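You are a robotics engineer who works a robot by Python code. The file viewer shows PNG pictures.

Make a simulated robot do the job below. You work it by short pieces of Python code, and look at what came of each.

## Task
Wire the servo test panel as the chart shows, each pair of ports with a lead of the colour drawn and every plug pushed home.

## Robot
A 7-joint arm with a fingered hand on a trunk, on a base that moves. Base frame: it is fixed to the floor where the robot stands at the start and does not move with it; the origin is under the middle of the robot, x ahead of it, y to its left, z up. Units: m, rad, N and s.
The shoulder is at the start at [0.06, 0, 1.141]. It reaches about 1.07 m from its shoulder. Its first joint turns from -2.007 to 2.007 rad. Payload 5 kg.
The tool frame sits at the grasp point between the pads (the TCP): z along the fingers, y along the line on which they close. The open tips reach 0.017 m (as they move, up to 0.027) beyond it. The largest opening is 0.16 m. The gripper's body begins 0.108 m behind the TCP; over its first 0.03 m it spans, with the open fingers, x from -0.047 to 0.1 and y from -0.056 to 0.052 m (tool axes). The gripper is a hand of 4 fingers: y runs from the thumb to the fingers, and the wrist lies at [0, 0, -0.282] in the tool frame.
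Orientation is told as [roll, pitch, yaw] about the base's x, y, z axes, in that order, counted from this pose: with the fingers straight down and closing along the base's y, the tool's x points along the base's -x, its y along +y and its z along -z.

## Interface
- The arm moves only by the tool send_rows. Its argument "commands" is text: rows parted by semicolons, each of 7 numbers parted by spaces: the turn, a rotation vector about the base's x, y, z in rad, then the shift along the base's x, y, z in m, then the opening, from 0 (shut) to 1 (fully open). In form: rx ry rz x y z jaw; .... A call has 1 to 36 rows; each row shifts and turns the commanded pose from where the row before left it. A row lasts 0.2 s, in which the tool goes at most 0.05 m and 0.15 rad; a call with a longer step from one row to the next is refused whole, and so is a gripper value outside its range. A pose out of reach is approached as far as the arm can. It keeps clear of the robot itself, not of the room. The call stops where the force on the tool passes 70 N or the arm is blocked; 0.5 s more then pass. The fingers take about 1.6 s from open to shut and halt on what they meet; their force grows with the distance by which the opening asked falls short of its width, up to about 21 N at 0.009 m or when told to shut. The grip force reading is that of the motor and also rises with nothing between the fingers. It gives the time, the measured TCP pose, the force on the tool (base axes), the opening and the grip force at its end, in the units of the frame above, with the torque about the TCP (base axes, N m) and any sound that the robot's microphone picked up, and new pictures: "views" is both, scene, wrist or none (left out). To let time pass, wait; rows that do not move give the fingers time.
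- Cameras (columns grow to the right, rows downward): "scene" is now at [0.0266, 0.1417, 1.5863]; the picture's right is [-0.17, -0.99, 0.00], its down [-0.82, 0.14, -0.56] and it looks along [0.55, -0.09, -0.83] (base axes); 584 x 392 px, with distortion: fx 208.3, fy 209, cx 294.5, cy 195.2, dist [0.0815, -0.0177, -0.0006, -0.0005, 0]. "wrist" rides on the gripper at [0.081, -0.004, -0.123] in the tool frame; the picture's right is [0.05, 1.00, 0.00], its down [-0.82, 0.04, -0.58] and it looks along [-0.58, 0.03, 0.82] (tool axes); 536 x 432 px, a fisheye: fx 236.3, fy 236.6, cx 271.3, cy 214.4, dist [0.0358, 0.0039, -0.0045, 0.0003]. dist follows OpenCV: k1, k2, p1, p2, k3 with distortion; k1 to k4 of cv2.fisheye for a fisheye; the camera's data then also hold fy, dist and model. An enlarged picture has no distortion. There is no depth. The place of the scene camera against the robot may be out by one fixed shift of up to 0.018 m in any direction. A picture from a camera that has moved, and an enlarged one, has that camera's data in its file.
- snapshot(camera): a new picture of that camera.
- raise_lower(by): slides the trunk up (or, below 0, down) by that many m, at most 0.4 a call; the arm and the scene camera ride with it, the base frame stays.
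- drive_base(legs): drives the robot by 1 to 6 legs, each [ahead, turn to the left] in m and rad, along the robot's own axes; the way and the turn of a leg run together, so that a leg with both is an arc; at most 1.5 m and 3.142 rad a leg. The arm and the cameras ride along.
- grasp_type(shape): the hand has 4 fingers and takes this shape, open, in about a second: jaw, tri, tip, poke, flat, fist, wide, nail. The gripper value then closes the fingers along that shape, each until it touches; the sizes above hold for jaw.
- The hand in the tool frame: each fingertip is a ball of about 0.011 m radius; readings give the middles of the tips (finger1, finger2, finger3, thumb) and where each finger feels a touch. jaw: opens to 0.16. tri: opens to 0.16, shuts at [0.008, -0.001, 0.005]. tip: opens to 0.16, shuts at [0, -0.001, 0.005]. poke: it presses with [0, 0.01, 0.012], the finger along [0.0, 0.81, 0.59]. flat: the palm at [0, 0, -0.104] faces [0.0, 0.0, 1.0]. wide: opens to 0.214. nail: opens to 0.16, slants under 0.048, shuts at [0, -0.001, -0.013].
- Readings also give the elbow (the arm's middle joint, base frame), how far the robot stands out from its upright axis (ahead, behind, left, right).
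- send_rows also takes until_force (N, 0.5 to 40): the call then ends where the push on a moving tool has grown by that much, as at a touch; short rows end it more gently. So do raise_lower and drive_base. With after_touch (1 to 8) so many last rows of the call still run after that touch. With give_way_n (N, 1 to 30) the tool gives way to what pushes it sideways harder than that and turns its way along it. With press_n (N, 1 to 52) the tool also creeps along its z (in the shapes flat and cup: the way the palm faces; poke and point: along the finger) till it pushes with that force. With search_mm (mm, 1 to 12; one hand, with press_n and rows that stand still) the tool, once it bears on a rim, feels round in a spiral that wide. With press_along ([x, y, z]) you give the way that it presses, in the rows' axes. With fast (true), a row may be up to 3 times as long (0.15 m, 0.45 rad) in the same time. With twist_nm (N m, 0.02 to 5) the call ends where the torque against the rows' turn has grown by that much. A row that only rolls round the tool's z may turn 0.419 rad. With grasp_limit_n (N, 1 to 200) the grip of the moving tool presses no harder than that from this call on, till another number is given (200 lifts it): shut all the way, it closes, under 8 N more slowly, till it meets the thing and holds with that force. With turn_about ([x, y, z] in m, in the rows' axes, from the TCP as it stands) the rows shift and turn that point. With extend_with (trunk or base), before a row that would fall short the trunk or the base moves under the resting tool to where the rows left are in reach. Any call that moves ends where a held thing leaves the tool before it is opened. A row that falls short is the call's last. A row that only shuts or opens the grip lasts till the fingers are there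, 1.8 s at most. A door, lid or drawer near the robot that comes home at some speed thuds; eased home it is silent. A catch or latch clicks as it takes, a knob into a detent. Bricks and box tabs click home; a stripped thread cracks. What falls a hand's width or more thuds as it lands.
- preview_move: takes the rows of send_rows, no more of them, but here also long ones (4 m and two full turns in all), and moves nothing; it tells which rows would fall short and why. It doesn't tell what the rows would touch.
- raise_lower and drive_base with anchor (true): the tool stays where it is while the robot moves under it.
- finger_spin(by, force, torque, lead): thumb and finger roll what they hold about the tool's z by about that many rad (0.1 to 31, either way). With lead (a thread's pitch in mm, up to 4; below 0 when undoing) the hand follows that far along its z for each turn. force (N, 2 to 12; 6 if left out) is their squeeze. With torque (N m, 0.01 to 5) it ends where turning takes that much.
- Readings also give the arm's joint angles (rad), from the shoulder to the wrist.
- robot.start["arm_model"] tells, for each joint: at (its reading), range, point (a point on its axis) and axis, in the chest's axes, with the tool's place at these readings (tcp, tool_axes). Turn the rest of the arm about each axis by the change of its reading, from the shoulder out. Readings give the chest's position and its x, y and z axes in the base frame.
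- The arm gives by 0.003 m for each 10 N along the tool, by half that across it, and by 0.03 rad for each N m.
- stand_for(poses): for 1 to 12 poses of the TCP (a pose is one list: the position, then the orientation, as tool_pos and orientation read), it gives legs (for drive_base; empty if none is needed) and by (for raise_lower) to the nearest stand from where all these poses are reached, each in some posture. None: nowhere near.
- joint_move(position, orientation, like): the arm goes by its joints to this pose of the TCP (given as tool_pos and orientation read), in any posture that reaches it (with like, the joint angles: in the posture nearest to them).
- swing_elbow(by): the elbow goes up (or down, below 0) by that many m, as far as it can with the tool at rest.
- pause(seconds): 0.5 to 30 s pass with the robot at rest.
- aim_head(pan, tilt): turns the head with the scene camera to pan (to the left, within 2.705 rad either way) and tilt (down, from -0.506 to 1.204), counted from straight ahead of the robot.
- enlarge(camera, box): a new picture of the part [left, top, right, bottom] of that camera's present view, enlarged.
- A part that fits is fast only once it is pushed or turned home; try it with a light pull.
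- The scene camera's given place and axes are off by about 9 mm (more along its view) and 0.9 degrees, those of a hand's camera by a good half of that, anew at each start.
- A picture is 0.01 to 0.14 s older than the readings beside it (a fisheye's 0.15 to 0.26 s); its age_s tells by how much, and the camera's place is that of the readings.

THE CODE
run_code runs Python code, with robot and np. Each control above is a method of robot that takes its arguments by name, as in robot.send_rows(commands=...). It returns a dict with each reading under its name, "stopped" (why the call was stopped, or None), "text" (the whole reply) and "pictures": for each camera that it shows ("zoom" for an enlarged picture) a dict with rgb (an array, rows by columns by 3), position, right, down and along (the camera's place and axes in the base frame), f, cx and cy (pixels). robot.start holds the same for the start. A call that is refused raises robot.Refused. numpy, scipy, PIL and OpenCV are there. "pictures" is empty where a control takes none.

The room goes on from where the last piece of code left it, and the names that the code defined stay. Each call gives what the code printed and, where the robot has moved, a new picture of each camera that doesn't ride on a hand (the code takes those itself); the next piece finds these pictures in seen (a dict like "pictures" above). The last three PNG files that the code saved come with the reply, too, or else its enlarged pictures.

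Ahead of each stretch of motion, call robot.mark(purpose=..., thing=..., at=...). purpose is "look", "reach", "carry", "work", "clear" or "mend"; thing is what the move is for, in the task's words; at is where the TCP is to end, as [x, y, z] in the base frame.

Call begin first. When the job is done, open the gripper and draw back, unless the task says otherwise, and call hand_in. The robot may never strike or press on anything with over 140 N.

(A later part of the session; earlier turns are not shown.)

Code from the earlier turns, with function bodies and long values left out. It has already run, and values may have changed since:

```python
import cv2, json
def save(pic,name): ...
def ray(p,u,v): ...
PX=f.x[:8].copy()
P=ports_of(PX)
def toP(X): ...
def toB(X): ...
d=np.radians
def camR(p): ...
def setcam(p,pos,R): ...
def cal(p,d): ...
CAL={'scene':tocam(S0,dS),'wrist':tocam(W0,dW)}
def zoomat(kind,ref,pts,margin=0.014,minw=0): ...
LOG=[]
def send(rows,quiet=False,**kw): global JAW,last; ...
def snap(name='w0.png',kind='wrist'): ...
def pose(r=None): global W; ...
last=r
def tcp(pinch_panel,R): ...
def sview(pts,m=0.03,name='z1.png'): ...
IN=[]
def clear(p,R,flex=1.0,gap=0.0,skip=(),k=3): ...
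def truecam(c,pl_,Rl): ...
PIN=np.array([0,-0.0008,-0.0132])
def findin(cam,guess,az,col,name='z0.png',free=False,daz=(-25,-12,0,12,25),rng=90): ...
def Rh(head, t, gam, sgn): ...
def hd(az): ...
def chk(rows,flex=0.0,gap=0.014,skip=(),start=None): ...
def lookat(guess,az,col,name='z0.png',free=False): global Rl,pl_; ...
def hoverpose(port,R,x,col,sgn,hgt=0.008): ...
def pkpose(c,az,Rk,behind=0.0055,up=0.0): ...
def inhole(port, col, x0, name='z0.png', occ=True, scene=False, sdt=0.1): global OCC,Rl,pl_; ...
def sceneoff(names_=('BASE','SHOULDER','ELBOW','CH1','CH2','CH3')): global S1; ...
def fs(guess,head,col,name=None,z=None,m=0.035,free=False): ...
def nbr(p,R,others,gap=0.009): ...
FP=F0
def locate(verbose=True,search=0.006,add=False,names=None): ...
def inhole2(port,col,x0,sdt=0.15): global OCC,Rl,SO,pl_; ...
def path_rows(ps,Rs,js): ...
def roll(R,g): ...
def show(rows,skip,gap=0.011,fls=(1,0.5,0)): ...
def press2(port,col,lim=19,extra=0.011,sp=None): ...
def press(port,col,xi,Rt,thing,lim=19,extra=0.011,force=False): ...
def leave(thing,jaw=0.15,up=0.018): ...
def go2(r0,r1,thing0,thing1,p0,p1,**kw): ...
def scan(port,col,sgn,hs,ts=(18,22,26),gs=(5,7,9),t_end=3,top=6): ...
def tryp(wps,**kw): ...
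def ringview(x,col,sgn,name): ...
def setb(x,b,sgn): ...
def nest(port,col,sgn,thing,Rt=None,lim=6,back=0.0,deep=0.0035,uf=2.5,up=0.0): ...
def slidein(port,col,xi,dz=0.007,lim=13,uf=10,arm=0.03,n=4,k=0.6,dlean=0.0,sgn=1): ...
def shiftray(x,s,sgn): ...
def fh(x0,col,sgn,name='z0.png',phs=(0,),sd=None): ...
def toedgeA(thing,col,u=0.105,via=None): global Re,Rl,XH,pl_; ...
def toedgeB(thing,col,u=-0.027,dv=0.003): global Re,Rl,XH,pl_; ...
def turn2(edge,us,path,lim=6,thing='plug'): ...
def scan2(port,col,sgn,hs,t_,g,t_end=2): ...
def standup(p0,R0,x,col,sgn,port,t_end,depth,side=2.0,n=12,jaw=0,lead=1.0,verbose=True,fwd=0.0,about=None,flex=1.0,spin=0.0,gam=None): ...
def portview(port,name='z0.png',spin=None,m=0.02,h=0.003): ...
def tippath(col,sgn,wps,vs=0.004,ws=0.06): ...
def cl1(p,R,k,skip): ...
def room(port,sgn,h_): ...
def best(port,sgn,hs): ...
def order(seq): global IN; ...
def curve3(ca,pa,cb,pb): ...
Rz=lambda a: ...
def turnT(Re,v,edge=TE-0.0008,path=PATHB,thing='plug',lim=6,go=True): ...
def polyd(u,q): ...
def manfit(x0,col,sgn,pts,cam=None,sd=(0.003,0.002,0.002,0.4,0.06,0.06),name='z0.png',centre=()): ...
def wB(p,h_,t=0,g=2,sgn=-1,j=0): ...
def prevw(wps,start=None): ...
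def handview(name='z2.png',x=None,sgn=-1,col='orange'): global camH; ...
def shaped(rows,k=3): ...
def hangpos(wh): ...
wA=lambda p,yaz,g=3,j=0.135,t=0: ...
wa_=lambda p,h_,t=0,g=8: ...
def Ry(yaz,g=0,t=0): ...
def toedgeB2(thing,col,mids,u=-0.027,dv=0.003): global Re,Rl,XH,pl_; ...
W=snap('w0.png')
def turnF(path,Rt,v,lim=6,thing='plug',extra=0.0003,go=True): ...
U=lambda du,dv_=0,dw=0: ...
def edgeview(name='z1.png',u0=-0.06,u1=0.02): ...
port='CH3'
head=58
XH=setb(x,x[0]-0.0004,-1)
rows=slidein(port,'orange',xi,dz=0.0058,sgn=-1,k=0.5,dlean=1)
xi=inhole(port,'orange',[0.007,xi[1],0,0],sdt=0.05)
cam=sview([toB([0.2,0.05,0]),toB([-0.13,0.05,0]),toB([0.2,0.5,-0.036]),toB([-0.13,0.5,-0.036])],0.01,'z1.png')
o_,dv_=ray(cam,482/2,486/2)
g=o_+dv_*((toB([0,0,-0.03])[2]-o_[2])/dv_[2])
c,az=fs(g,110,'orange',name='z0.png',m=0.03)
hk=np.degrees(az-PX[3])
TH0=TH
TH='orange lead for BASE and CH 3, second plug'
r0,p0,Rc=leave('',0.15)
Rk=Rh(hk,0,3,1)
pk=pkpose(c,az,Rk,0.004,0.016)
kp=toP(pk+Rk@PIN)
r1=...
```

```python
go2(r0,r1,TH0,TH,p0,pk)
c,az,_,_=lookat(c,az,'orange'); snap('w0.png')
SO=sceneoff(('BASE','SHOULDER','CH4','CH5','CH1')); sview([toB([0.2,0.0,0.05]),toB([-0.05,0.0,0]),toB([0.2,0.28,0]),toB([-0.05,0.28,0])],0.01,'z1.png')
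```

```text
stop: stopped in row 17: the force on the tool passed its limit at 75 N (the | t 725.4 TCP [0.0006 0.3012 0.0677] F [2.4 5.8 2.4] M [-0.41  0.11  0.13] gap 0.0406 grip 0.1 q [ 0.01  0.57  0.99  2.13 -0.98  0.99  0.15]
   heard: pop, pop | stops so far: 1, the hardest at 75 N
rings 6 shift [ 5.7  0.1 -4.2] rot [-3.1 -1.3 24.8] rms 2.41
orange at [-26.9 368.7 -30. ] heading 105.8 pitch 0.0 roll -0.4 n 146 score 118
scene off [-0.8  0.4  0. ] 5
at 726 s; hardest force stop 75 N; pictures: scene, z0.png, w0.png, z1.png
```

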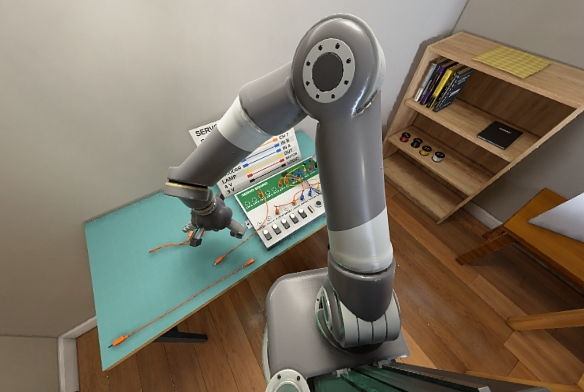

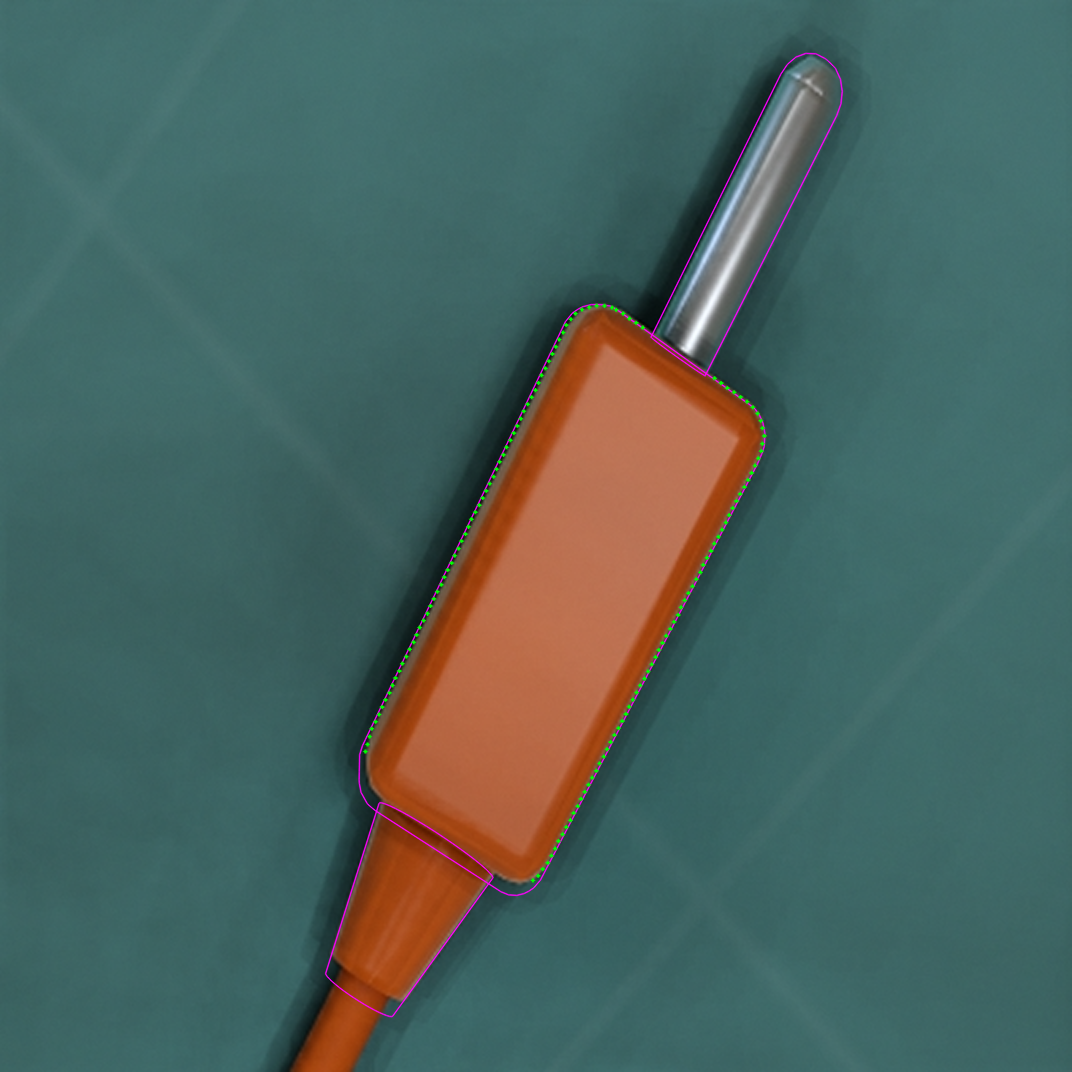

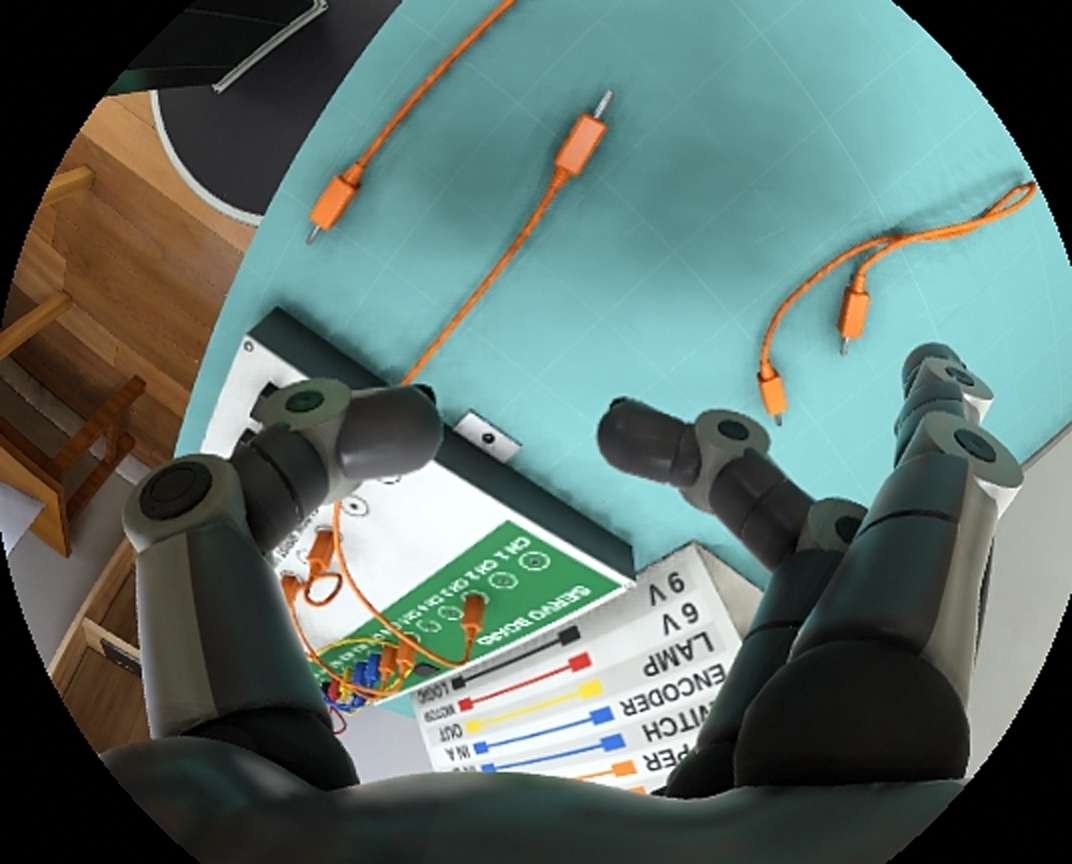

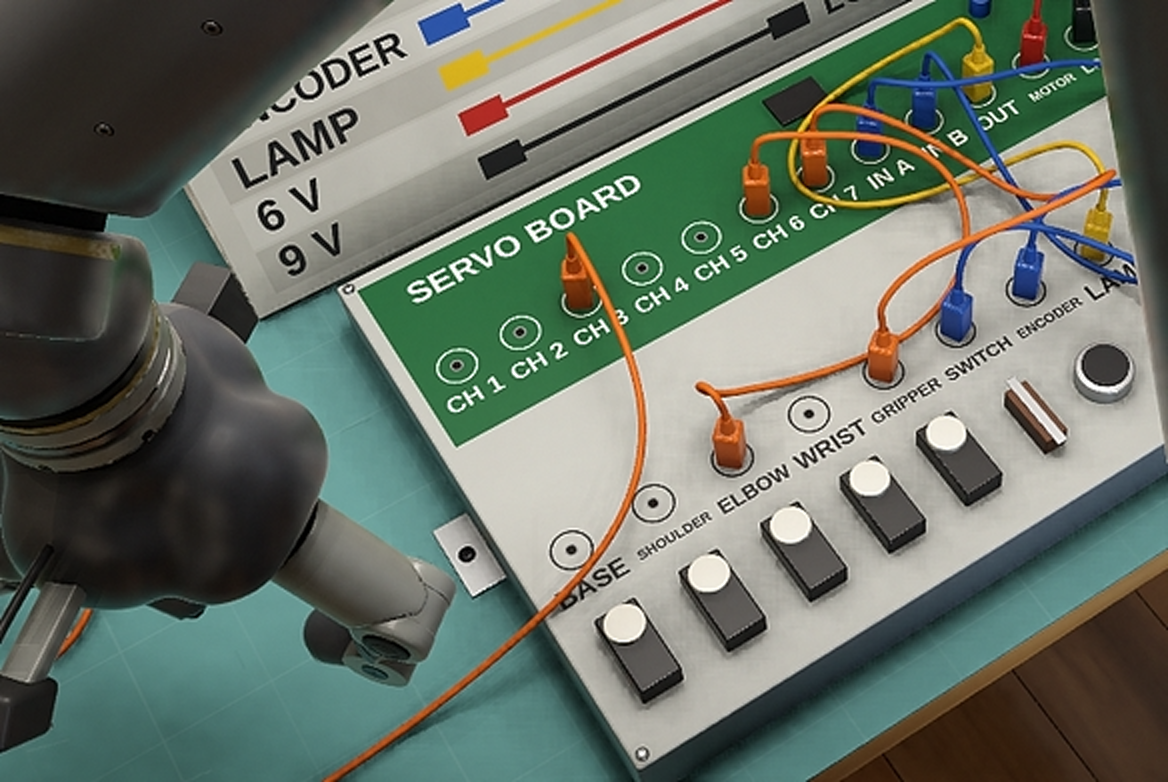

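```python
print(last['text'][:1500])
for r in LOG[-3:]: print(r['time_s'],r['stopped'],r.get('heard'),r['contact_force'],r['fingertips'])
cam=sview([toB([0.3,0.25,-0.036]),toB([-0.13,0.25,0]),toB([0.3,0.7,-0.036]),toB([-0.13,0.7,-0.036])],0.01,'z1.png')
pl_,Rl=pose()
cw=cal(zoomat('wrist',W,[toB([0.16,0.3,-0.03]),toB([0.1,0.42,-0.03]),toB([0.16,0.42,-0.03]),toB([0.1,0.3,-0.03])],0.03),CAL['wrist']); save(cv2.resize(cw['rgb'],None,fx=2,fy=2,interpolation=cv2.INTER_CUBIC),'z0.png')
sview([toB([0.2,-0.22,0.05]),toB([-0.1,-0.22,0]),toB([0.2,0.05,0]),toB([-0.1,0.05,0])],0.01,'z2.png')
```

```text
time_s: 725.4
tool_pos: [0.5422, 0.1181, 0.9247]
orientation: [-0.039, -0.035, -0.718]
contact_force: [0.8, 6.2, 2.4]
moment: [-0.43, 0.0, 0.13]
finger_gap: 0.0406
grasp_force: 0.1
shape: nail
fingertips: [[0.0298, 0.125, -0.0153], [-0.0004, 0.033, -0.0118], [-0.0303, 0.1324, -0.022], [-0.0002, -0.034, -0.0142]]
joint angles: [0.009, 0.574, 0.986, 2.126, -0.977, 0.991, 0.152]
elbow: [0.4185, -0.1413, 1.4583]
joints allow a turn about the tool's z of: [4.363, -3.142]
trunk travel left (down, up): [-0.755, 0.235]
robot x, y, heading: [0.1256, -0.1274, -0.16]
stands out: [0.479, 0.302, 0.45, 0.345]
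chest position: [0.1307, -0.1308, 1.1455]
chest axes: [[0.9869, -0.1611, -0.0024], [0.1611, 0.9869, 0.0018], [0.0021, -0.0022, 1.0]]
head pan, tilt: [-0.169, 0.983]
heard: pop, pop
stops so far: 1, the hardest at 75 N
stopped in row 17: the force on the tool passed its limit at 75 N (the readings are from after the stop); the commanded pose is now the measured one
719.9 stopped in row 11: the force on the tool changed by as much as was asked; the commanded pose now lies on the row's line, as far along as the tool got snap [-0.6, -1.2, 2.4] [[0.0302, 0.0969, 0.0024], [0.0008, 0.0125, -0.0117], [-0.0307, 0.0972, 0.0027], [-0.0006, -0.0161, -0.0141]]
721.2 None None [0.3, -0.3, -1.0] [[0.0294, 0.1243, -0.015], [-0.0006, 0.023, -0.0121], [-0.0297, 0.1263, -0.0155], [0.0003, -0.0247, -0.0147]]
725.4 stopped in row 17: the force on the tool passed its limit at 75 N (the readings are from after the stop); the commanded pose is now the measured one pop, pop [0.8, 6.2, 2.4] [[0.0298, 0.125, -0.0153], [-0.0004, 0.033, -0.0118], [-0.0303, 0.1324, -0.022], [-0.0002, -0.034, -0.0142]]
at 726 s; pictures: z1.png, z0.png, z2.png
```

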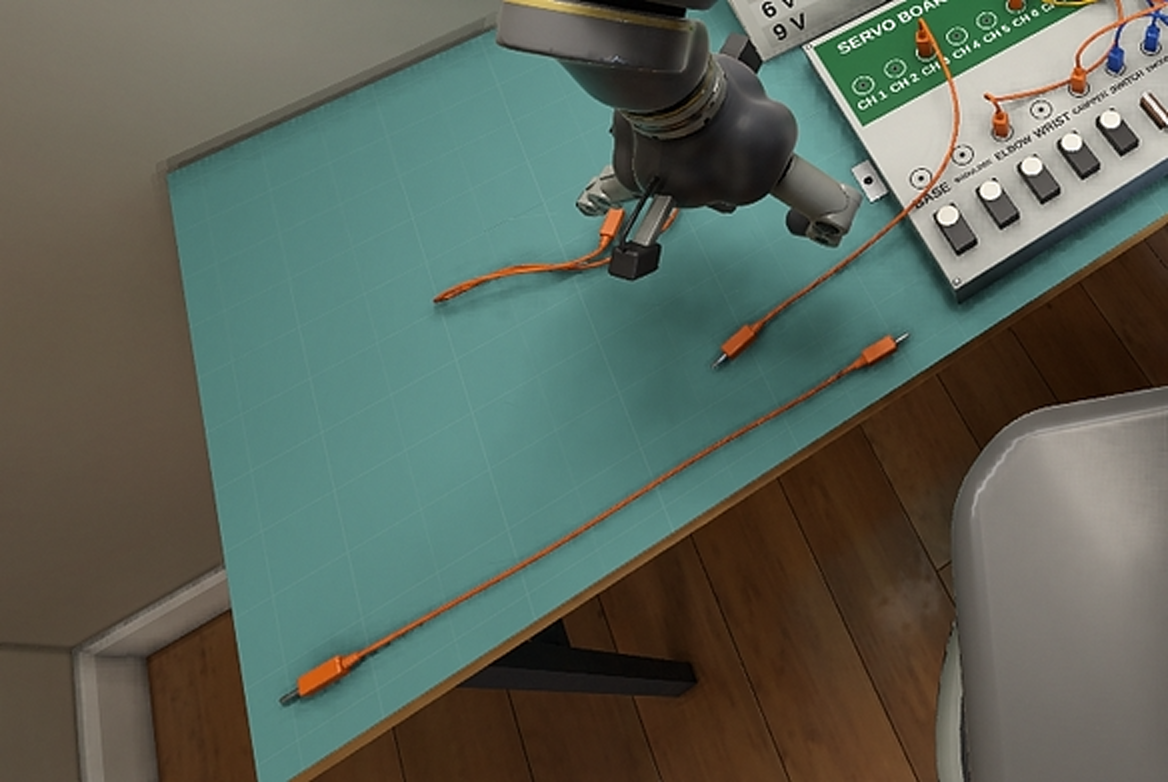

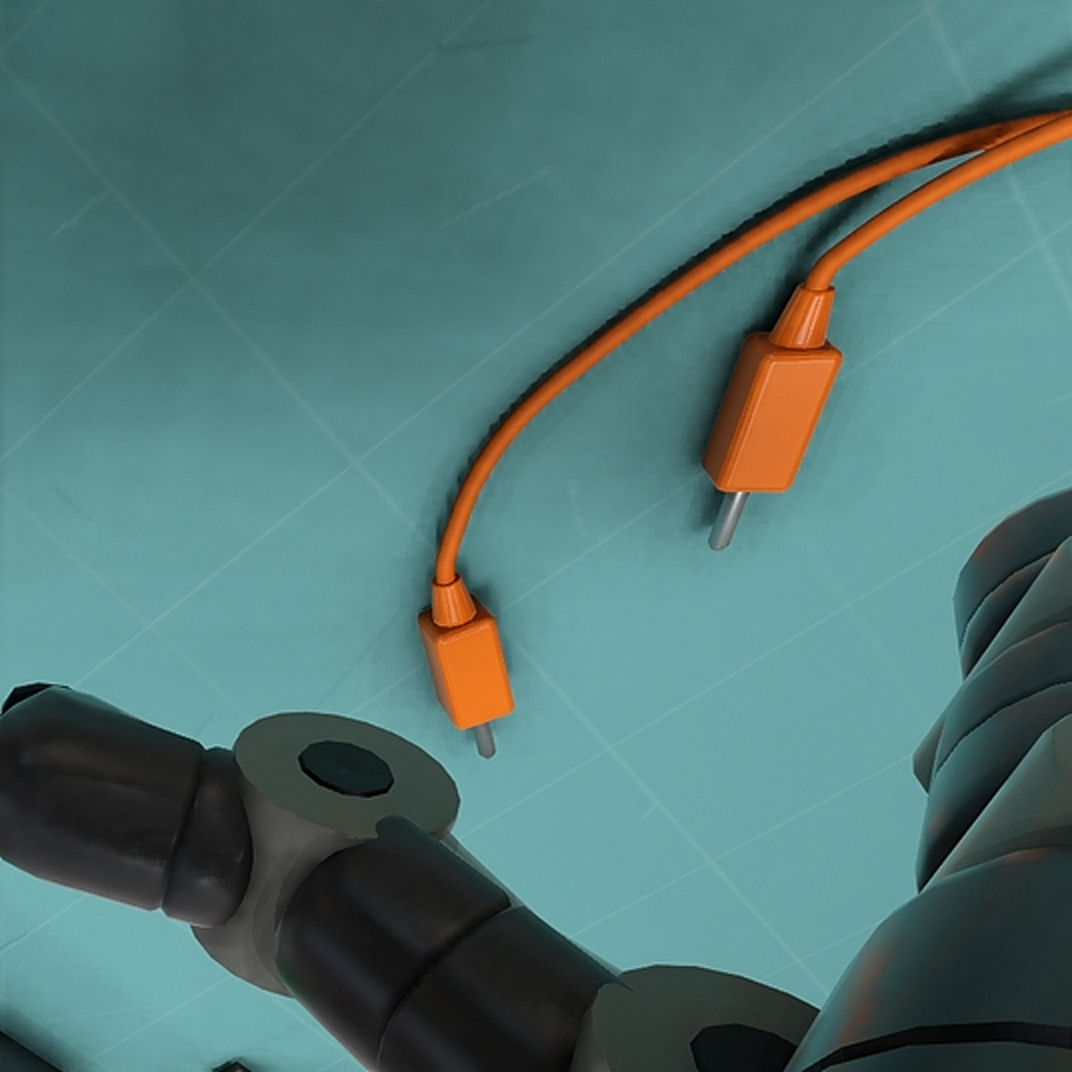

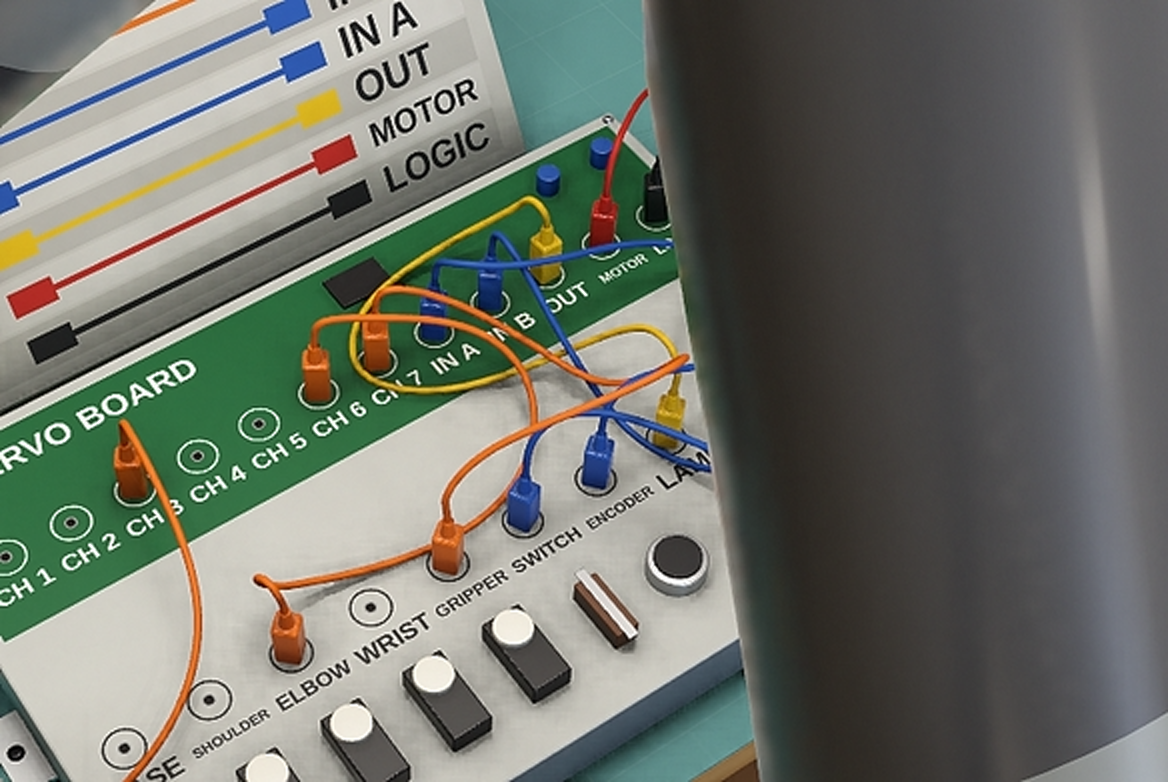

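```python
for n_ in ('CH2','WRIST'):
    if n_ in IN: IN.remove(n_)
W=robot.snapshot(camera='wrist')['pictures']['wrist']
pl_,Rl=locate(search=0.008)
print(W['position'],W.get('age_s'))
q=robot.snapshot(camera='wrist'); print([k for k in q])
cw=truecam(cal(zoomat('wrist',W,[toB([0.16,0.3,-0.03]),toB([0.1,0.42,-0.03]),toB([0.16,0.42,-0.03]),toB([0.1,0.3,-0.03])],0.03),CAL['wrist']),pl_,Rl)
for px in ((466,660),(486,752),(772,415),(720,542)):
    o_,dv_=ray(cw,px[0]/2,px[1]/2); print(px,(toP(o_+dv_*((toB([0,0,-0.03])[2]-o_[2])/dv_[2]))*1000).round(1))
```

```text
rings 7 shift [-2.3  3.2  1.1] rot [ -3.7   1.1 -12.1] rms 1.17
[0.4675 0.1708 1.0452] 0.188
['stopped', 'text', 'taken', 'pictures']
(466, 660) [136.9 360.2 -30. ]
(486, 752) [161.8 350.7 -30. ]
(772, 415) [129.2 424.8 -30. ]
(720, 542) [147.8 407.5 -30. ]
at 726 s; pictures: 3862_zoom.png, 3863_zoom.png, 3865_zoom.png
```

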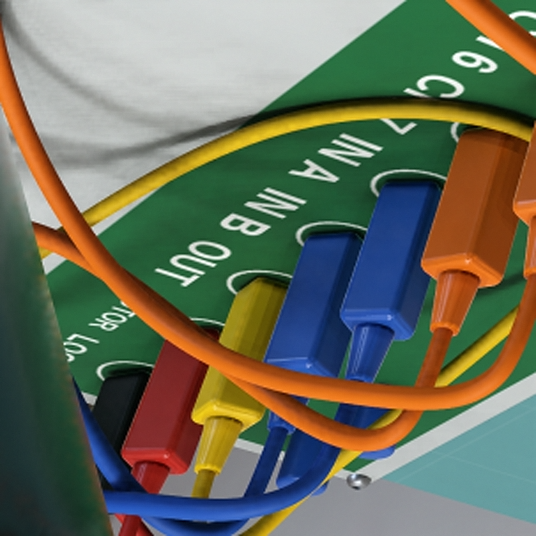

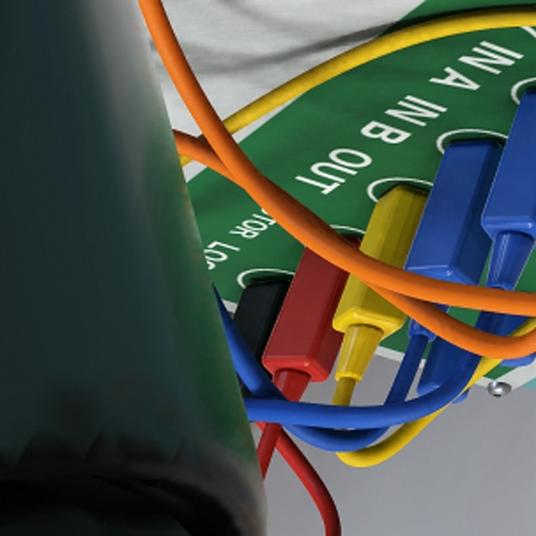

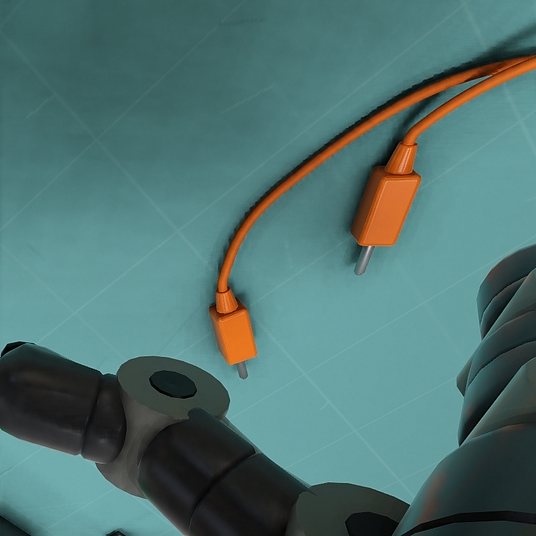

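```python
cw=truecam(cal(zoomat('wrist',W,[toB([0.137,0.36,-0.03])],0.03),CAL['wrist']),pl_,Rl); cY1,azY1,_,_=findin(cw,toB([0.136,0.36,-0.03]),PX[3]+d(-20),'orange','z0.png')
cw=truecam(cal(zoomat('wrist',W,[toB([0.129,0.425,-0.03])],0.03),CAL['wrist']),pl_,Rl); cY2,azY2,_,_=findin(cw,toB([0.128,0.425,-0.03]),PX[3]+d(-43),'orange','z1.png')
XA=np.array([.005,.0007,.005,d(46),d(2),d(2)]); XB=np.array([.0045,-.0006,.0037,d(46),d(-2),d(-3)]); IN0=list(IN)
def sc(port,sgn,hs,extra,t_=27,g=10):
    global XH
    keep=XH; XH=XA if sgn>0 else XB; IN[:]=IN0+list(extra); print('---',port,'A' if sgn>0 else 'B',extra)
    for h_ in hs:
        R=Rh(h_,t_,g,sgn); pe=hoverpose(port,R,XH,'orange',sgn,0.0)
        r_,x1=standup(pe,R,XH,'orange',sgn,port,2,0.0015,gam=5.5,n=4,verbose=False); p,R2=standup.end; p=p-[0,0,0.0055]
        R3=Rh(h_,0,3,sgn); p3=P[port]+[0,0,0.032]-R3@PIN
        f=lambda a:[(n,float(v)) for n,v in a if not n.endswith('/panel')][:1]
        print(h_,'nest',f(clear(pe,R,skip=(port,),k=12)),'in',f(clear(p,R2,skip=(port,),k=12)),'open',f(clear(p,R2,0,0.011,skip=(port,),k=12)),f(clear(p,R2,0.5,0.011,skip=(port,),k=12)),'press',f(clear(p3,R3,skip=(port,),k=12)),f(clear(p3,R3,0,0.012,skip=(port,),k=12)))
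    XH=keep; IN[:]=IN0
sc('WRIST',1,(110,115,120,125,135,140,145),[]); sc('WRIST',1,(115,120,140,145),['CH2'])
sc('CH2',-1,(45,50,55,60,70),['WRIST']); sc('CH2',-1,(50,60,70,75),['WRIST','BASE'])
```

```text
orange at [137.4 359.8 -30. ] heading -19.8 pitch 0.0 roll -0.0 n 125 score 121
orange at [128.3 424.1 -30. ] heading -41.7 pitch -0.0 roll 0.0 n 84 score 68
--- WRIST A []
110 nest [('thumb/parts', 0.6)] in [('thumb/parts', 1.5)] open [('thumb/parts', 0.0)] [('thumb/parts', 0.0)] press [('outer+1/CH3', 10.5)] [('outer+1/CH3', 4.3)]
115 nest [('thumb/parts', 2.7)] in [('thumb/parts', 1.9)] open [('thumb/parts', 0.4)] [('thumb/parts', 0.4)] press [('thumb/parts', 13.0)] [('thumb/parts', 11.6)]
120 nest [('thumb/parts', 5.7)] in [('thumb/parts', 2.0)] open [('thumb/parts', 1.5)] [('thumb/parts', 1.5)] press [('outer-1/CH3', 12.8)] [('outer-1/CH3', 7.5)]
125 nest [('thumb/parts', 6.1)] in [('thumb/parts', 2.1)] open [('outer-1/CH3', -6.8)] [('outer-1/CH3', -3.3)] press [('outer-1/CH3', 6.6)] [('outer-1/CH3', -2.4)]
135 nest [('thumb/parts', 2.2)] in [('outer-1/CH3', 4.2)] open [('thumb/parts', 2.1)] [('outer-1/CH3', -0.2)] press [('outer-1/CH3', 2.1)] [('outer-1/CH3', 0.1)]
140 nest [('thumb/parts', 3.1)] in [('finger/ELBOW', 3.2)] open [('thumb/parts', 2.8)] [('thumb/parts', 2.8)] press [('thumb/GRIPPER', 7.6)] [('thumb/GRIPPER', 9.1)]
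145 nest [('thumb/GRIPPER', 3.3)] in [('finger/ELBOW', 0.4)] open [('finger/ELBOW', 1.0)] [('finger/ELBOW', 1.0)] press [('thumb/GRIPPER', 5.1)] [('thumb/GRIPPER', 6.7)]
--- WRIST A ['CH2']
115 nest [('thumb/parts', 2.7)] in [('thumb/parts', 1.9)] open [('thumb/parts', 0.4)] [('thumb/parts', 0.4)] press [('thumb/parts', 13.0)] [('outer+1/CH2', 2.9)]
120 nest [('thumb/parts', 5.7)] in [('thumb/parts', 2.0)] open [('thumb/parts', 1.5)] [('thumb/parts', 1.5)] press [('outer-1/CH3', 12.8)] [('outer+1/CH2', 3.3)]
140 nest [('thumb/parts', 3.1)] in [('finger/ELBOW', 3.2)] open [('outer-1/CH2', 1.6)] [('thumb/parts', 2.8)] press [('thumb/GRIPPER', 7.6)] [('outer-1/CH2', 3.1)]
145 nest [('thumb/GRIPPER', 3.3)] in [('finger/ELBOW', 0.4)] open [('finger/ELBOW', 1.0)] [('finger/ELBOW', 1.0)] press [('thumb/GRIPPER', 5.1)] [('outer-1/CH2', 4.2)]
--- CH2 B ['WRIST']
45 nest [('nail/CH3', -0.6)] in [('thumb/CH3', 8.6)] open [('thumb/CH3', 8.7)] [('thumb/CH3', 8.7)] press [('thumb/CH3', 6.4)] [('thumb/CH3', 5.7)]
50 nest [('nail/CH3', 0.7)] in [('thumb/CH3', 10.7)] open [('thumb/CH3', 10.7)] [('thumb/CH3', 10.7)] press [('thumb/CH3', 7.9)] [('thumb/CH3', 7.6)]
55 nest [('nail/CH3', 2.4)] in [('thumb/CH3', 12.4)] open [('thumb/CH3', 12.7)] [('thumb/CH3', 12.7)] press [('thumb/CH3', 9.4)] [('thumb/CH3', 9.5)]
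60 nest [('nail/CH3', 4.4)] in [('thumb/CH3', 13.9)] open [('thumb/CH3', 14.6)] [('thumb/CH3', 14.6)] press [('thumb/CH3', 10.8)] [('thumb/CH3', 11.5)]
70 nest [('nail/CH3', 8.8)] in [('thumb/CH3', 16.9)] open [('thumb/CH3', 18.3)] [('thumb/CH3', 18.3)] press [('thumb/CH3', 13.7)] [('thumb/CH3', 15.2)]
--- CH2 B ['WRIST', 'BASE']
50 nest [('nail/CH3', 0.7)] in [('outer+1/BASE', 2.9)] open [('outer+1/BASE', 8.3)] [('outer+1/BASE', -0.0)] press [('outer+1/BASE', 1.2)] [('thumb/CH3', 7.6)]
60 nest [('nail/CH3', 4.4)] in [('outer+1/BASE', -0.4)] open [('outer+1/BASE', -6.1)] [('outer+1/BASE', -10.3)] press [('outer+1/BASE', -1.3)] [('outer+1/BASE', -2.9)]
70 nest [('outer-1/BASE', 5.4)] in [('outer+1/BASE', 9.7)] open [('outer+1/BASE', 7.6)] [('outer+1/BASE', 5.2)] press [('outer+1/BASE', 11.1)] [('outer+1/BASE', 11.4)]
75 nest [('outer-1/BASE', 1.1)] in [('outer-1/BASE', 13.6)] open [('outer-1/BASE', 11.9)] [('outer-1/BASE', 10.4)] press [('outer-1/BASE', 12.4)] [('outer-1/BASE', 12.4)]
at 726 s; pictures: z0.png, z1.png
```

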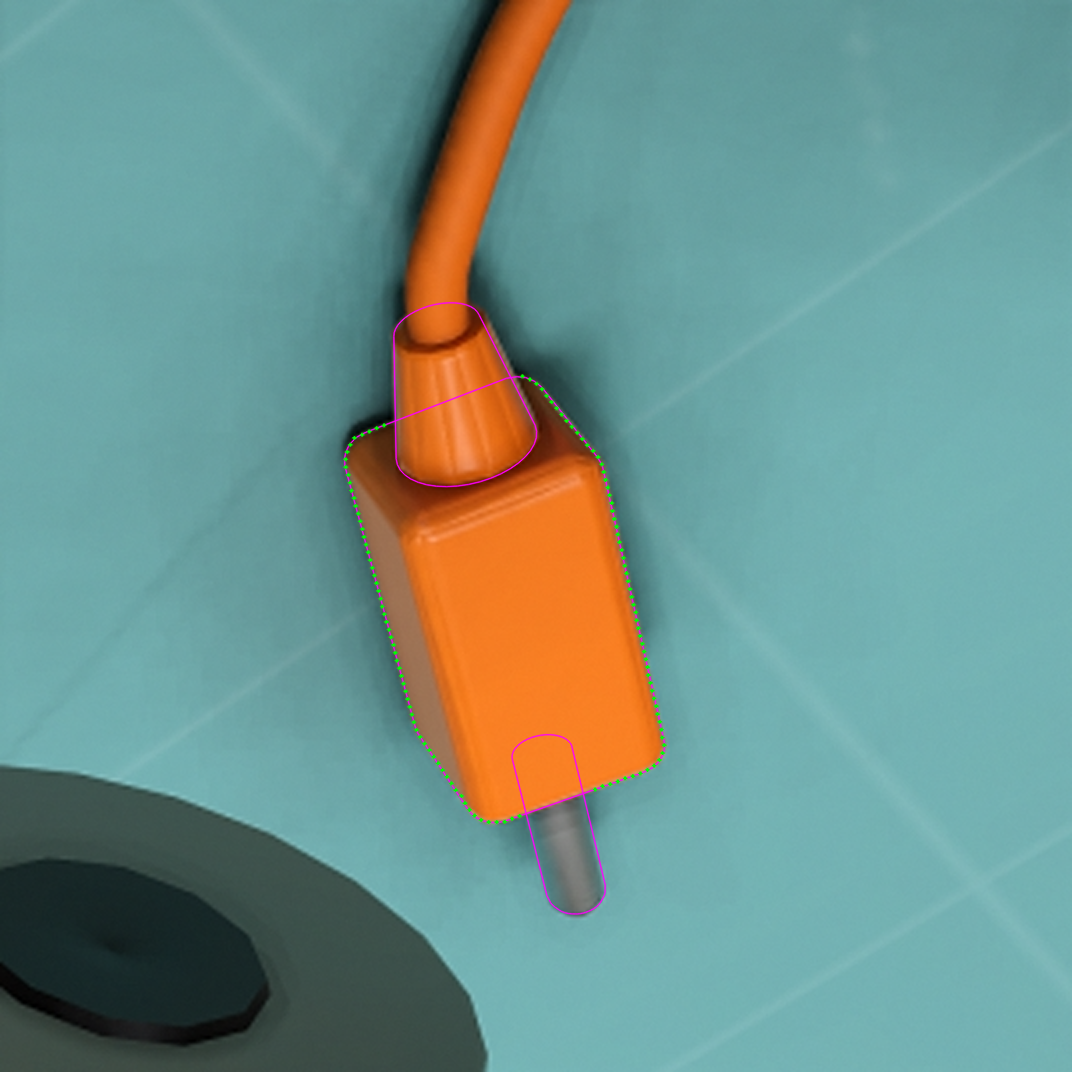

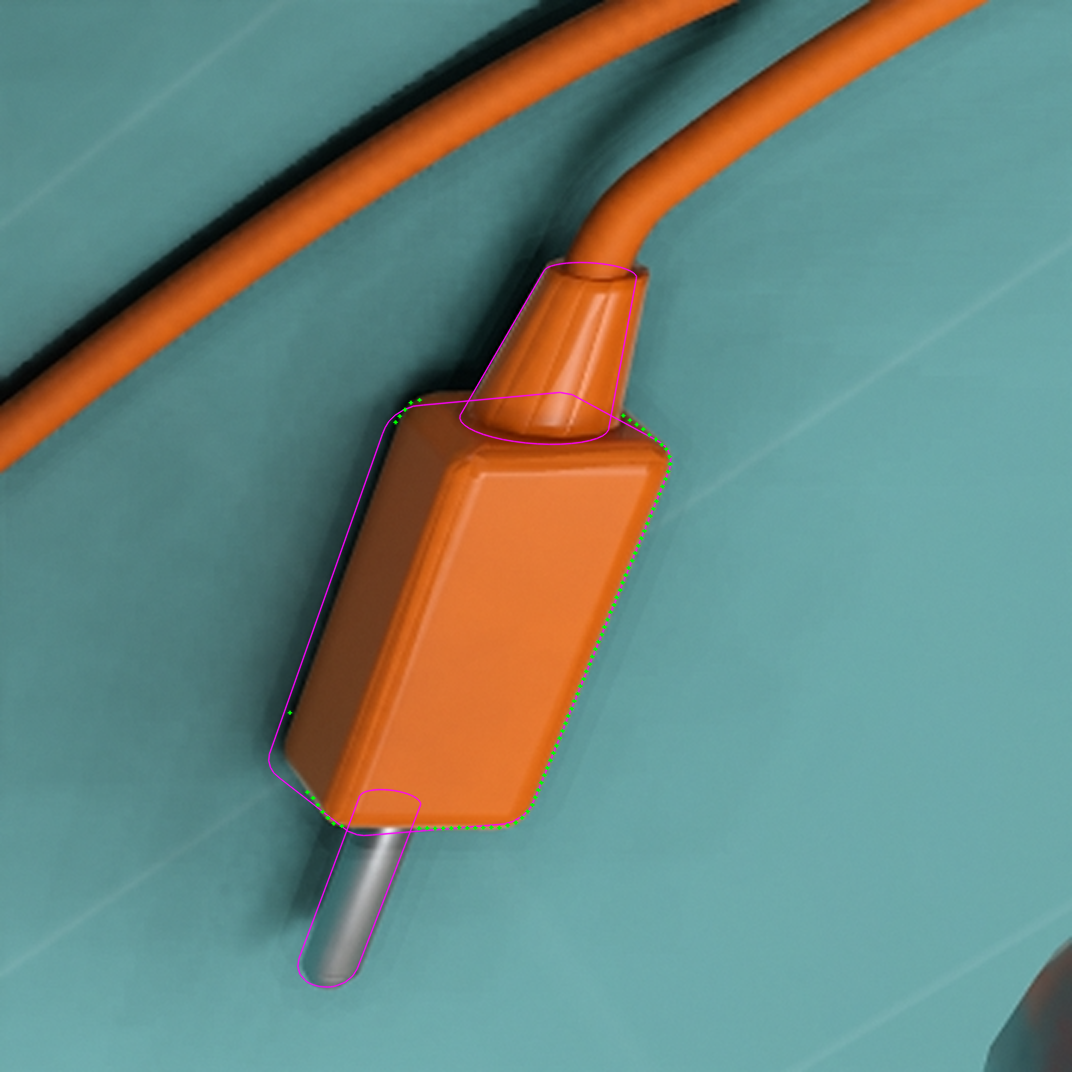

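```python
sc('CH2',1,(220,225,230,235,240,250),['WRIST']); sc('CH1',1,(220,225,230,235,240,250),['WRIST','CH2','SHOULDER'])
sc('SHOULDER',1,(115,120,125,130,135,140),['WRIST','CH2']); sc('BASE',1,(115,125,135,145,155),['WRIST','CH2','SHOULDER','CH1'])
for port_ in ('CH2','CH1'):
    R=Rh(238,27,10,1); Rm=Rh(190,10,10,1); prevw([(tcp([0.05,0.2,0.15],Rm),Rm,0.1),(hoverpose(port_,R,XA,'orange',1,0.0),R,0.1),(P[port_]+[0,0,0.025]-Rh(238,0,5,1)@PIN,Rh(238,0,5,1),0.1)])
FP['Y2']=(cY2,azY2); FP['Y1']=(cY1,azY1)
for sk in (0,8,15):
    R=Rh(-20+sk,0,3,1); p=pkpose(cY1,azY1,R,0.0042); print(sk,nbr(p,R,['Y2'],gap=0.011),[(a,float(b)) for a,b in clear(p,R,0,0.011,k=8) if 'table' not in a])
    Rm=Rh(70,0,3,1); prevw([(tcp([0.08,0.35,0.09],Rm),Rm,0.1),(p,R,0.1)])
```

```text
--- CH2 A ['WRIST']
220 nest [('thumb/CH3', 5.1)] in [('thumb/CH3', -2.8)] open [('thumb/CH3', -2.4)] [('thumb/CH3', -2.4)] press [('thumb/CH3', 4.5)] [('thumb/CH3', 3.8)]
225 nest [('thumb/CH3', 7.7)] in [('thumb/CH3', -0.7)] open [('thumb/CH3', -0.4)] [('thumb/CH3', -0.4)] press [('thumb/CH3', 6.4)] [('thumb/CH3', 5.7)]
230 nest [('thumb/CH3', 10.0)] in [('thumb/CH3', 1.4)] open [('thumb/CH3', 1.7)] [('thumb/CH3', 1.7)] press [('thumb/CH3', 7.9)] [('thumb/CH3', 7.6)]
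235 nest [('thumb/CH3', 12.2)] in [('thumb/CH3', 3.4)] open [('thumb/CH3', 3.7)] [('thumb/CH3', 3.7)] press [('thumb/CH3', 9.4)] [('thumb/CH3', 9.5)]
240 nest [('thumb/CH3', 14.2)] in [('thumb/CH3', 4.9)] open [('thumb/CH3', 5.8)] [('thumb/CH3', 5.8)] press [('thumb/CH3', 10.8)] [('thumb/CH3', 11.5)]
250 nest [('thumb/CH3', 17.5)] in [('thumb/CH3', 8.1)] open [('thumb/CH3', 9.9)] [('thumb/CH3', 9.9)] press [('thumb/CH3', 13.7)] [('thumb/CH3', 15.2)]
--- CH1 A ['WRIST', 'CH2', 'SHOULDER']
220 nest [('thumb/CH2', 5.1)] in [('thumb/CH2', -2.7)] open [('thumb/CH2', -2.3)] [('thumb/CH2', -2.3)] press [('thumb/CH2', 4.6)] [('thumb/CH2', 3.9)]
225 nest [('thumb/CH2', 7.8)] in [('thumb/CH2', -0.6)] open [('thumb/CH2', -0.3)] [('thumb/CH2', -0.3)] press [('thumb/CH2', 6.4)] [('thumb/CH2', 5.8)]
230 nest [('thumb/CH2', 10.1)] in [('thumb/CH2', 1.5)] open [('thumb/CH2', 1.7)] [('thumb/CH2', 1.7)] press [('thumb/CH2', 8.0)] [('thumb/CH2', 7.7)]
235 nest [('thumb/CH2', 12.3)] in [('thumb/CH2', 3.4)] open [('thumb/CH2', 3.8)] [('thumb/CH2', 3.8)] press [('thumb/CH2', 9.4)] [('thumb/CH2', 9.6)]
240 nest [('thumb/CH2', 14.2)] in [('thumb/CH2', 5.0)] open [('thumb/CH2', 5.9)] [('thumb/CH2', 5.9)] press [('thumb/CH2', 10.9)] [('thumb/CH2', 11.5)]
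250 nest [('thumb/CH2', 17.6)] in [('thumb/CH2', 8.2)] open [('thumb/CH2', 10.0)] [('thumb/CH2', 10.0)] press [('thumb/CH2', 13.8)] [('thumb/CH2', 15.3)]
--- SHOULDER A ['WRIST', 'CH2']
115 nest [('thumb/parts', 2.7)] in [('outer-1/CH2', 0.3)] open [('thumb/parts', 0.4)] [('outer-1/CH2', -1.3)] press [('outer-1/CH2', -3.1)] [('outer-1/CH2', 8.6)]
120 nest [('thumb/parts', 5.7)] in [('thumb/parts', 2.0)] open [('thumb/parts', 1.5)] [('thumb/parts', 1.5)] press [('outer-1/CH2', 3.7)] [('thumb/parts', 13.0)]
125 nest [('thumb/parts', 6.1)] in [('thumb/parts', 2.1)] open [('thumb/parts', 3.4)] [('thumb/parts', 3.4)] press [('outer-1/CH2', 11.9)] [('thumb/parts', 13.0)]
130 nest [('thumb/parts', 5.3)] in [('thumb/parts', 4.2)] open [('thumb/parts', 2.7)] [('thumb/parts', 2.7)] press [('thumb/ELBOW', 13.6)] [('thumb/parts', 13.0)]
135 nest [('thumb/parts', 2.2)] in [('thumb/parts', 4.6)] open [('thumb/parts', 2.1)] [('thumb/parts', 2.1)] press [('thumb/ELBOW', 10.5)] [('thumb/ELBOW', 11.5)]
140 nest [('thumb/parts', 3.1)] in [('thumb/parts', 5.0)] open [('thumb/parts', 2.8)] [('thumb/parts', 2.8)] press [('thumb/ELBOW', 7.6)] [('thumb/ELBOW', 9.1)]
--- BASE A ['WRIST', 'CH2', 'SHOULDER', 'CH1']
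115 nest [('thumb/parts', 2.7)] in [('thumb/parts', 1.9)] open [('thumb/parts', 0.4)] [('thumb/parts', 0.4)] press [('outer-1/CH1', 2.3)] [('thumb/parts', 11.6)]
125 nest [('thumb/parts', 6.1)] in [('thumb/parts', 2.1)] open [('thumb/parts', 3.4)] [('thumb/parts', 3.4)] press [('thumb/parts', 13.8)] [('thumb/parts', 13.1)]
135 nest [('thumb/parts', 2.3)] in [('thumb/parts', 4.6)] open [('thumb/parts', 2.1)] [('thumb/parts', 2.1)] press [('thumb/SHOULDER', 10.6)] [('thumb/SHOULDER', 11.6)]
145 nest [('thumb/SHOULDER', 3.4)] in [('thumb/parts', 4.1)] open [('thumb/parts', 2.4)] [('thumb/parts', 2.4)] press [('thumb/SHOULDER', 5.1)] [('thumb/SHOULDER', 6.8)]
155 nest [('thumb/SHOULDER', -2.0)] in [('thumb/SHOULDER', 1.6)] open [('thumb/SHOULDER', 1.9)] [('thumb/SHOULDER', 1.9)] press [('thumb/SHOULDER', 0.8)] [('thumb/SHOULDER', 1.0)]
every row is in reach
fingertips at the last pose, as now bent (base frame): [[0.564, 0.008, 0.896], [0.661, 0.011, 0.885], [0.576, 0.067, 0.901], [0.724, -0.007, 0.881]]
every row is in reach
fingertips at the last pose, as now bent (base frame): [[0.555, 0.04, 0.896], [0.652, 0.043, 0.885], [0.567, 0.099, 0.901], [0.715, 0.025, 0.881]]
0 {'Y2': [0.2, 25.4, -0.9]} [('outer+1/panel', 6.6), ('outer-1/panel', 27.1), ('outer+1/chart', 81.7)]
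every row is in reach
fingertips at the last pose, as now bent (base frame): [[0.676, 0.084, 0.842], [0.653, 0.179, 0.834], [0.615, 0.084, 0.847], [0.657, 0.245, 0.832]]
8 {'Y2': [-3.3, 18.8, -0.4]} [('outer+1/panel', 6.2), ('outer-1/panel', 18.6), ('outer+1/chart', 64.4)]
every row is in reach
fingertips at the last pose, as now bent (base frame): [[0.693, 0.088, 0.842], [0.657, 0.179, 0.834], [0.633, 0.08, 0.847], [0.653, 0.245, 0.832]]
15 {'Y2': [-3.8, 14.5, 0.3]} [('outer+1/panel', 8.1), ('outer-1/panel', 13.3), ('outer+1/chart', 49.4)]
every row is in reach
fingertips at the last pose, as now bent (base frame): [[0.708, 0.094, 0.842], [0.661, 0.179, 0.834], [0.65, 0.078, 0.847], [0.649, 0.244, 0.832]]
at 726 s; pictures: scene
```

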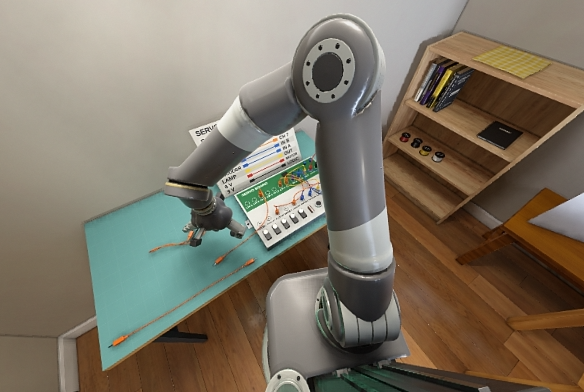

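```python
S1=robot.snapshot(camera='scene')['pictures']['scene']
pts=[toB([0.08,0.12,0.03]),toB([-0.04,0.24,0]),toB([0,0.12,0]),toB([0.02,0.2,0])]
ca=sview(pts,0.008,'z1.png'); ca=setcam(ca,ca['position']-SO,camR(ca))
cb=truecam(cal(zoomat('wrist',W,pts,0.008),CAL['wrist']),pl_,Rl); save(cv2.resize(cb['rgb'],None,fx=2,fy=2,interpolation=cv2.INTER_CUBIC),'z0.png')
```

```text
at 726 s; pictures: z1.png, z0.png
```

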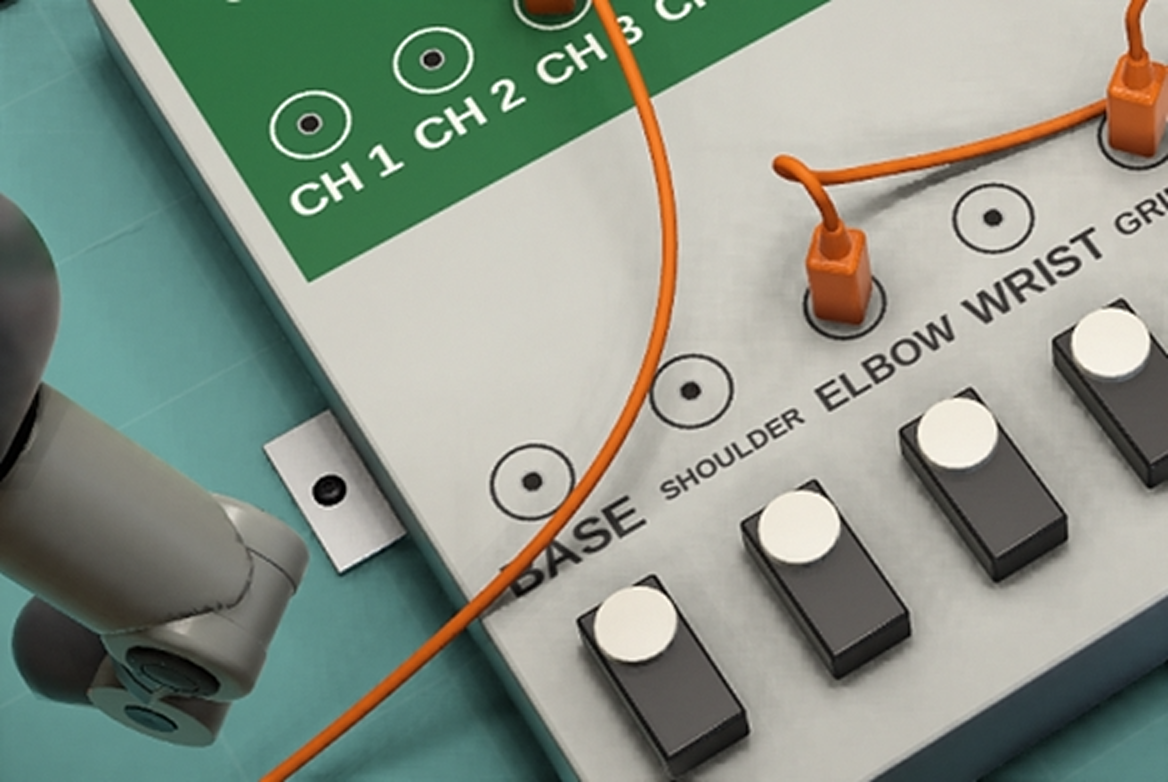

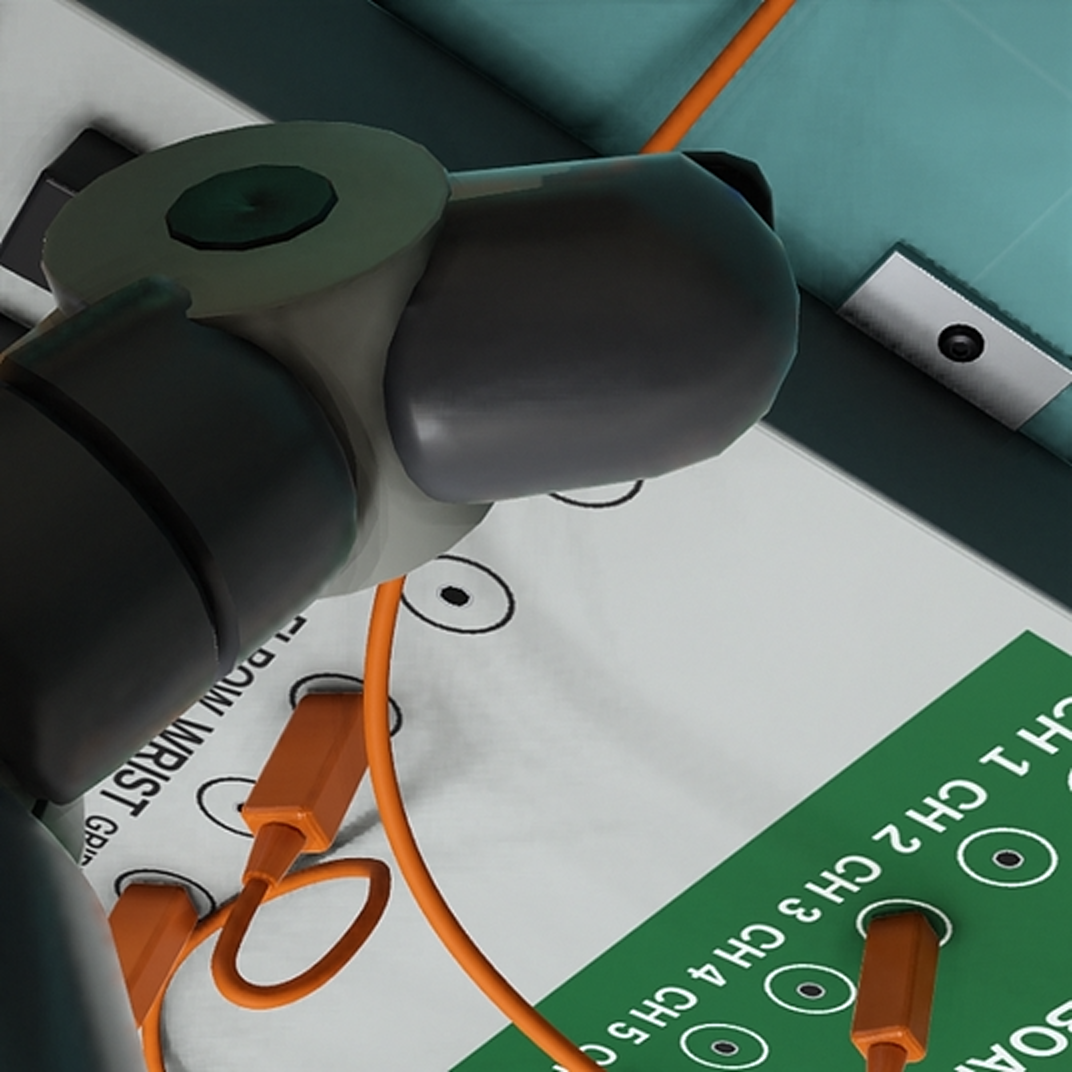

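```python
cv_=curve3(cb,[(392,580),(378,650),(376,720),(388,810),(420,895),(470,965),(540,1030)],ca,[(480,604),(540,543),(590,480),(630,415),(655,355),(668,280),(665,200),(648,125),(620,50),(600,0)])
```

```text
(392, 580) [-15. 170.  24.] 0.1
(378, 650) [-10. 160.  28.] 0.1
(376, 720) [ -5. 151.  33.] 0.0
(388, 810) [  5. 142.  39.] 0.0
(420, 895) [ 16. 136.  45.] 0.1
(470, 965) [ 28. 130.  49.] 0.0
(540, 1030) [ 44. 126.  52.] 0.0
at 726 s; pictures: none, as the robot has not moved
```

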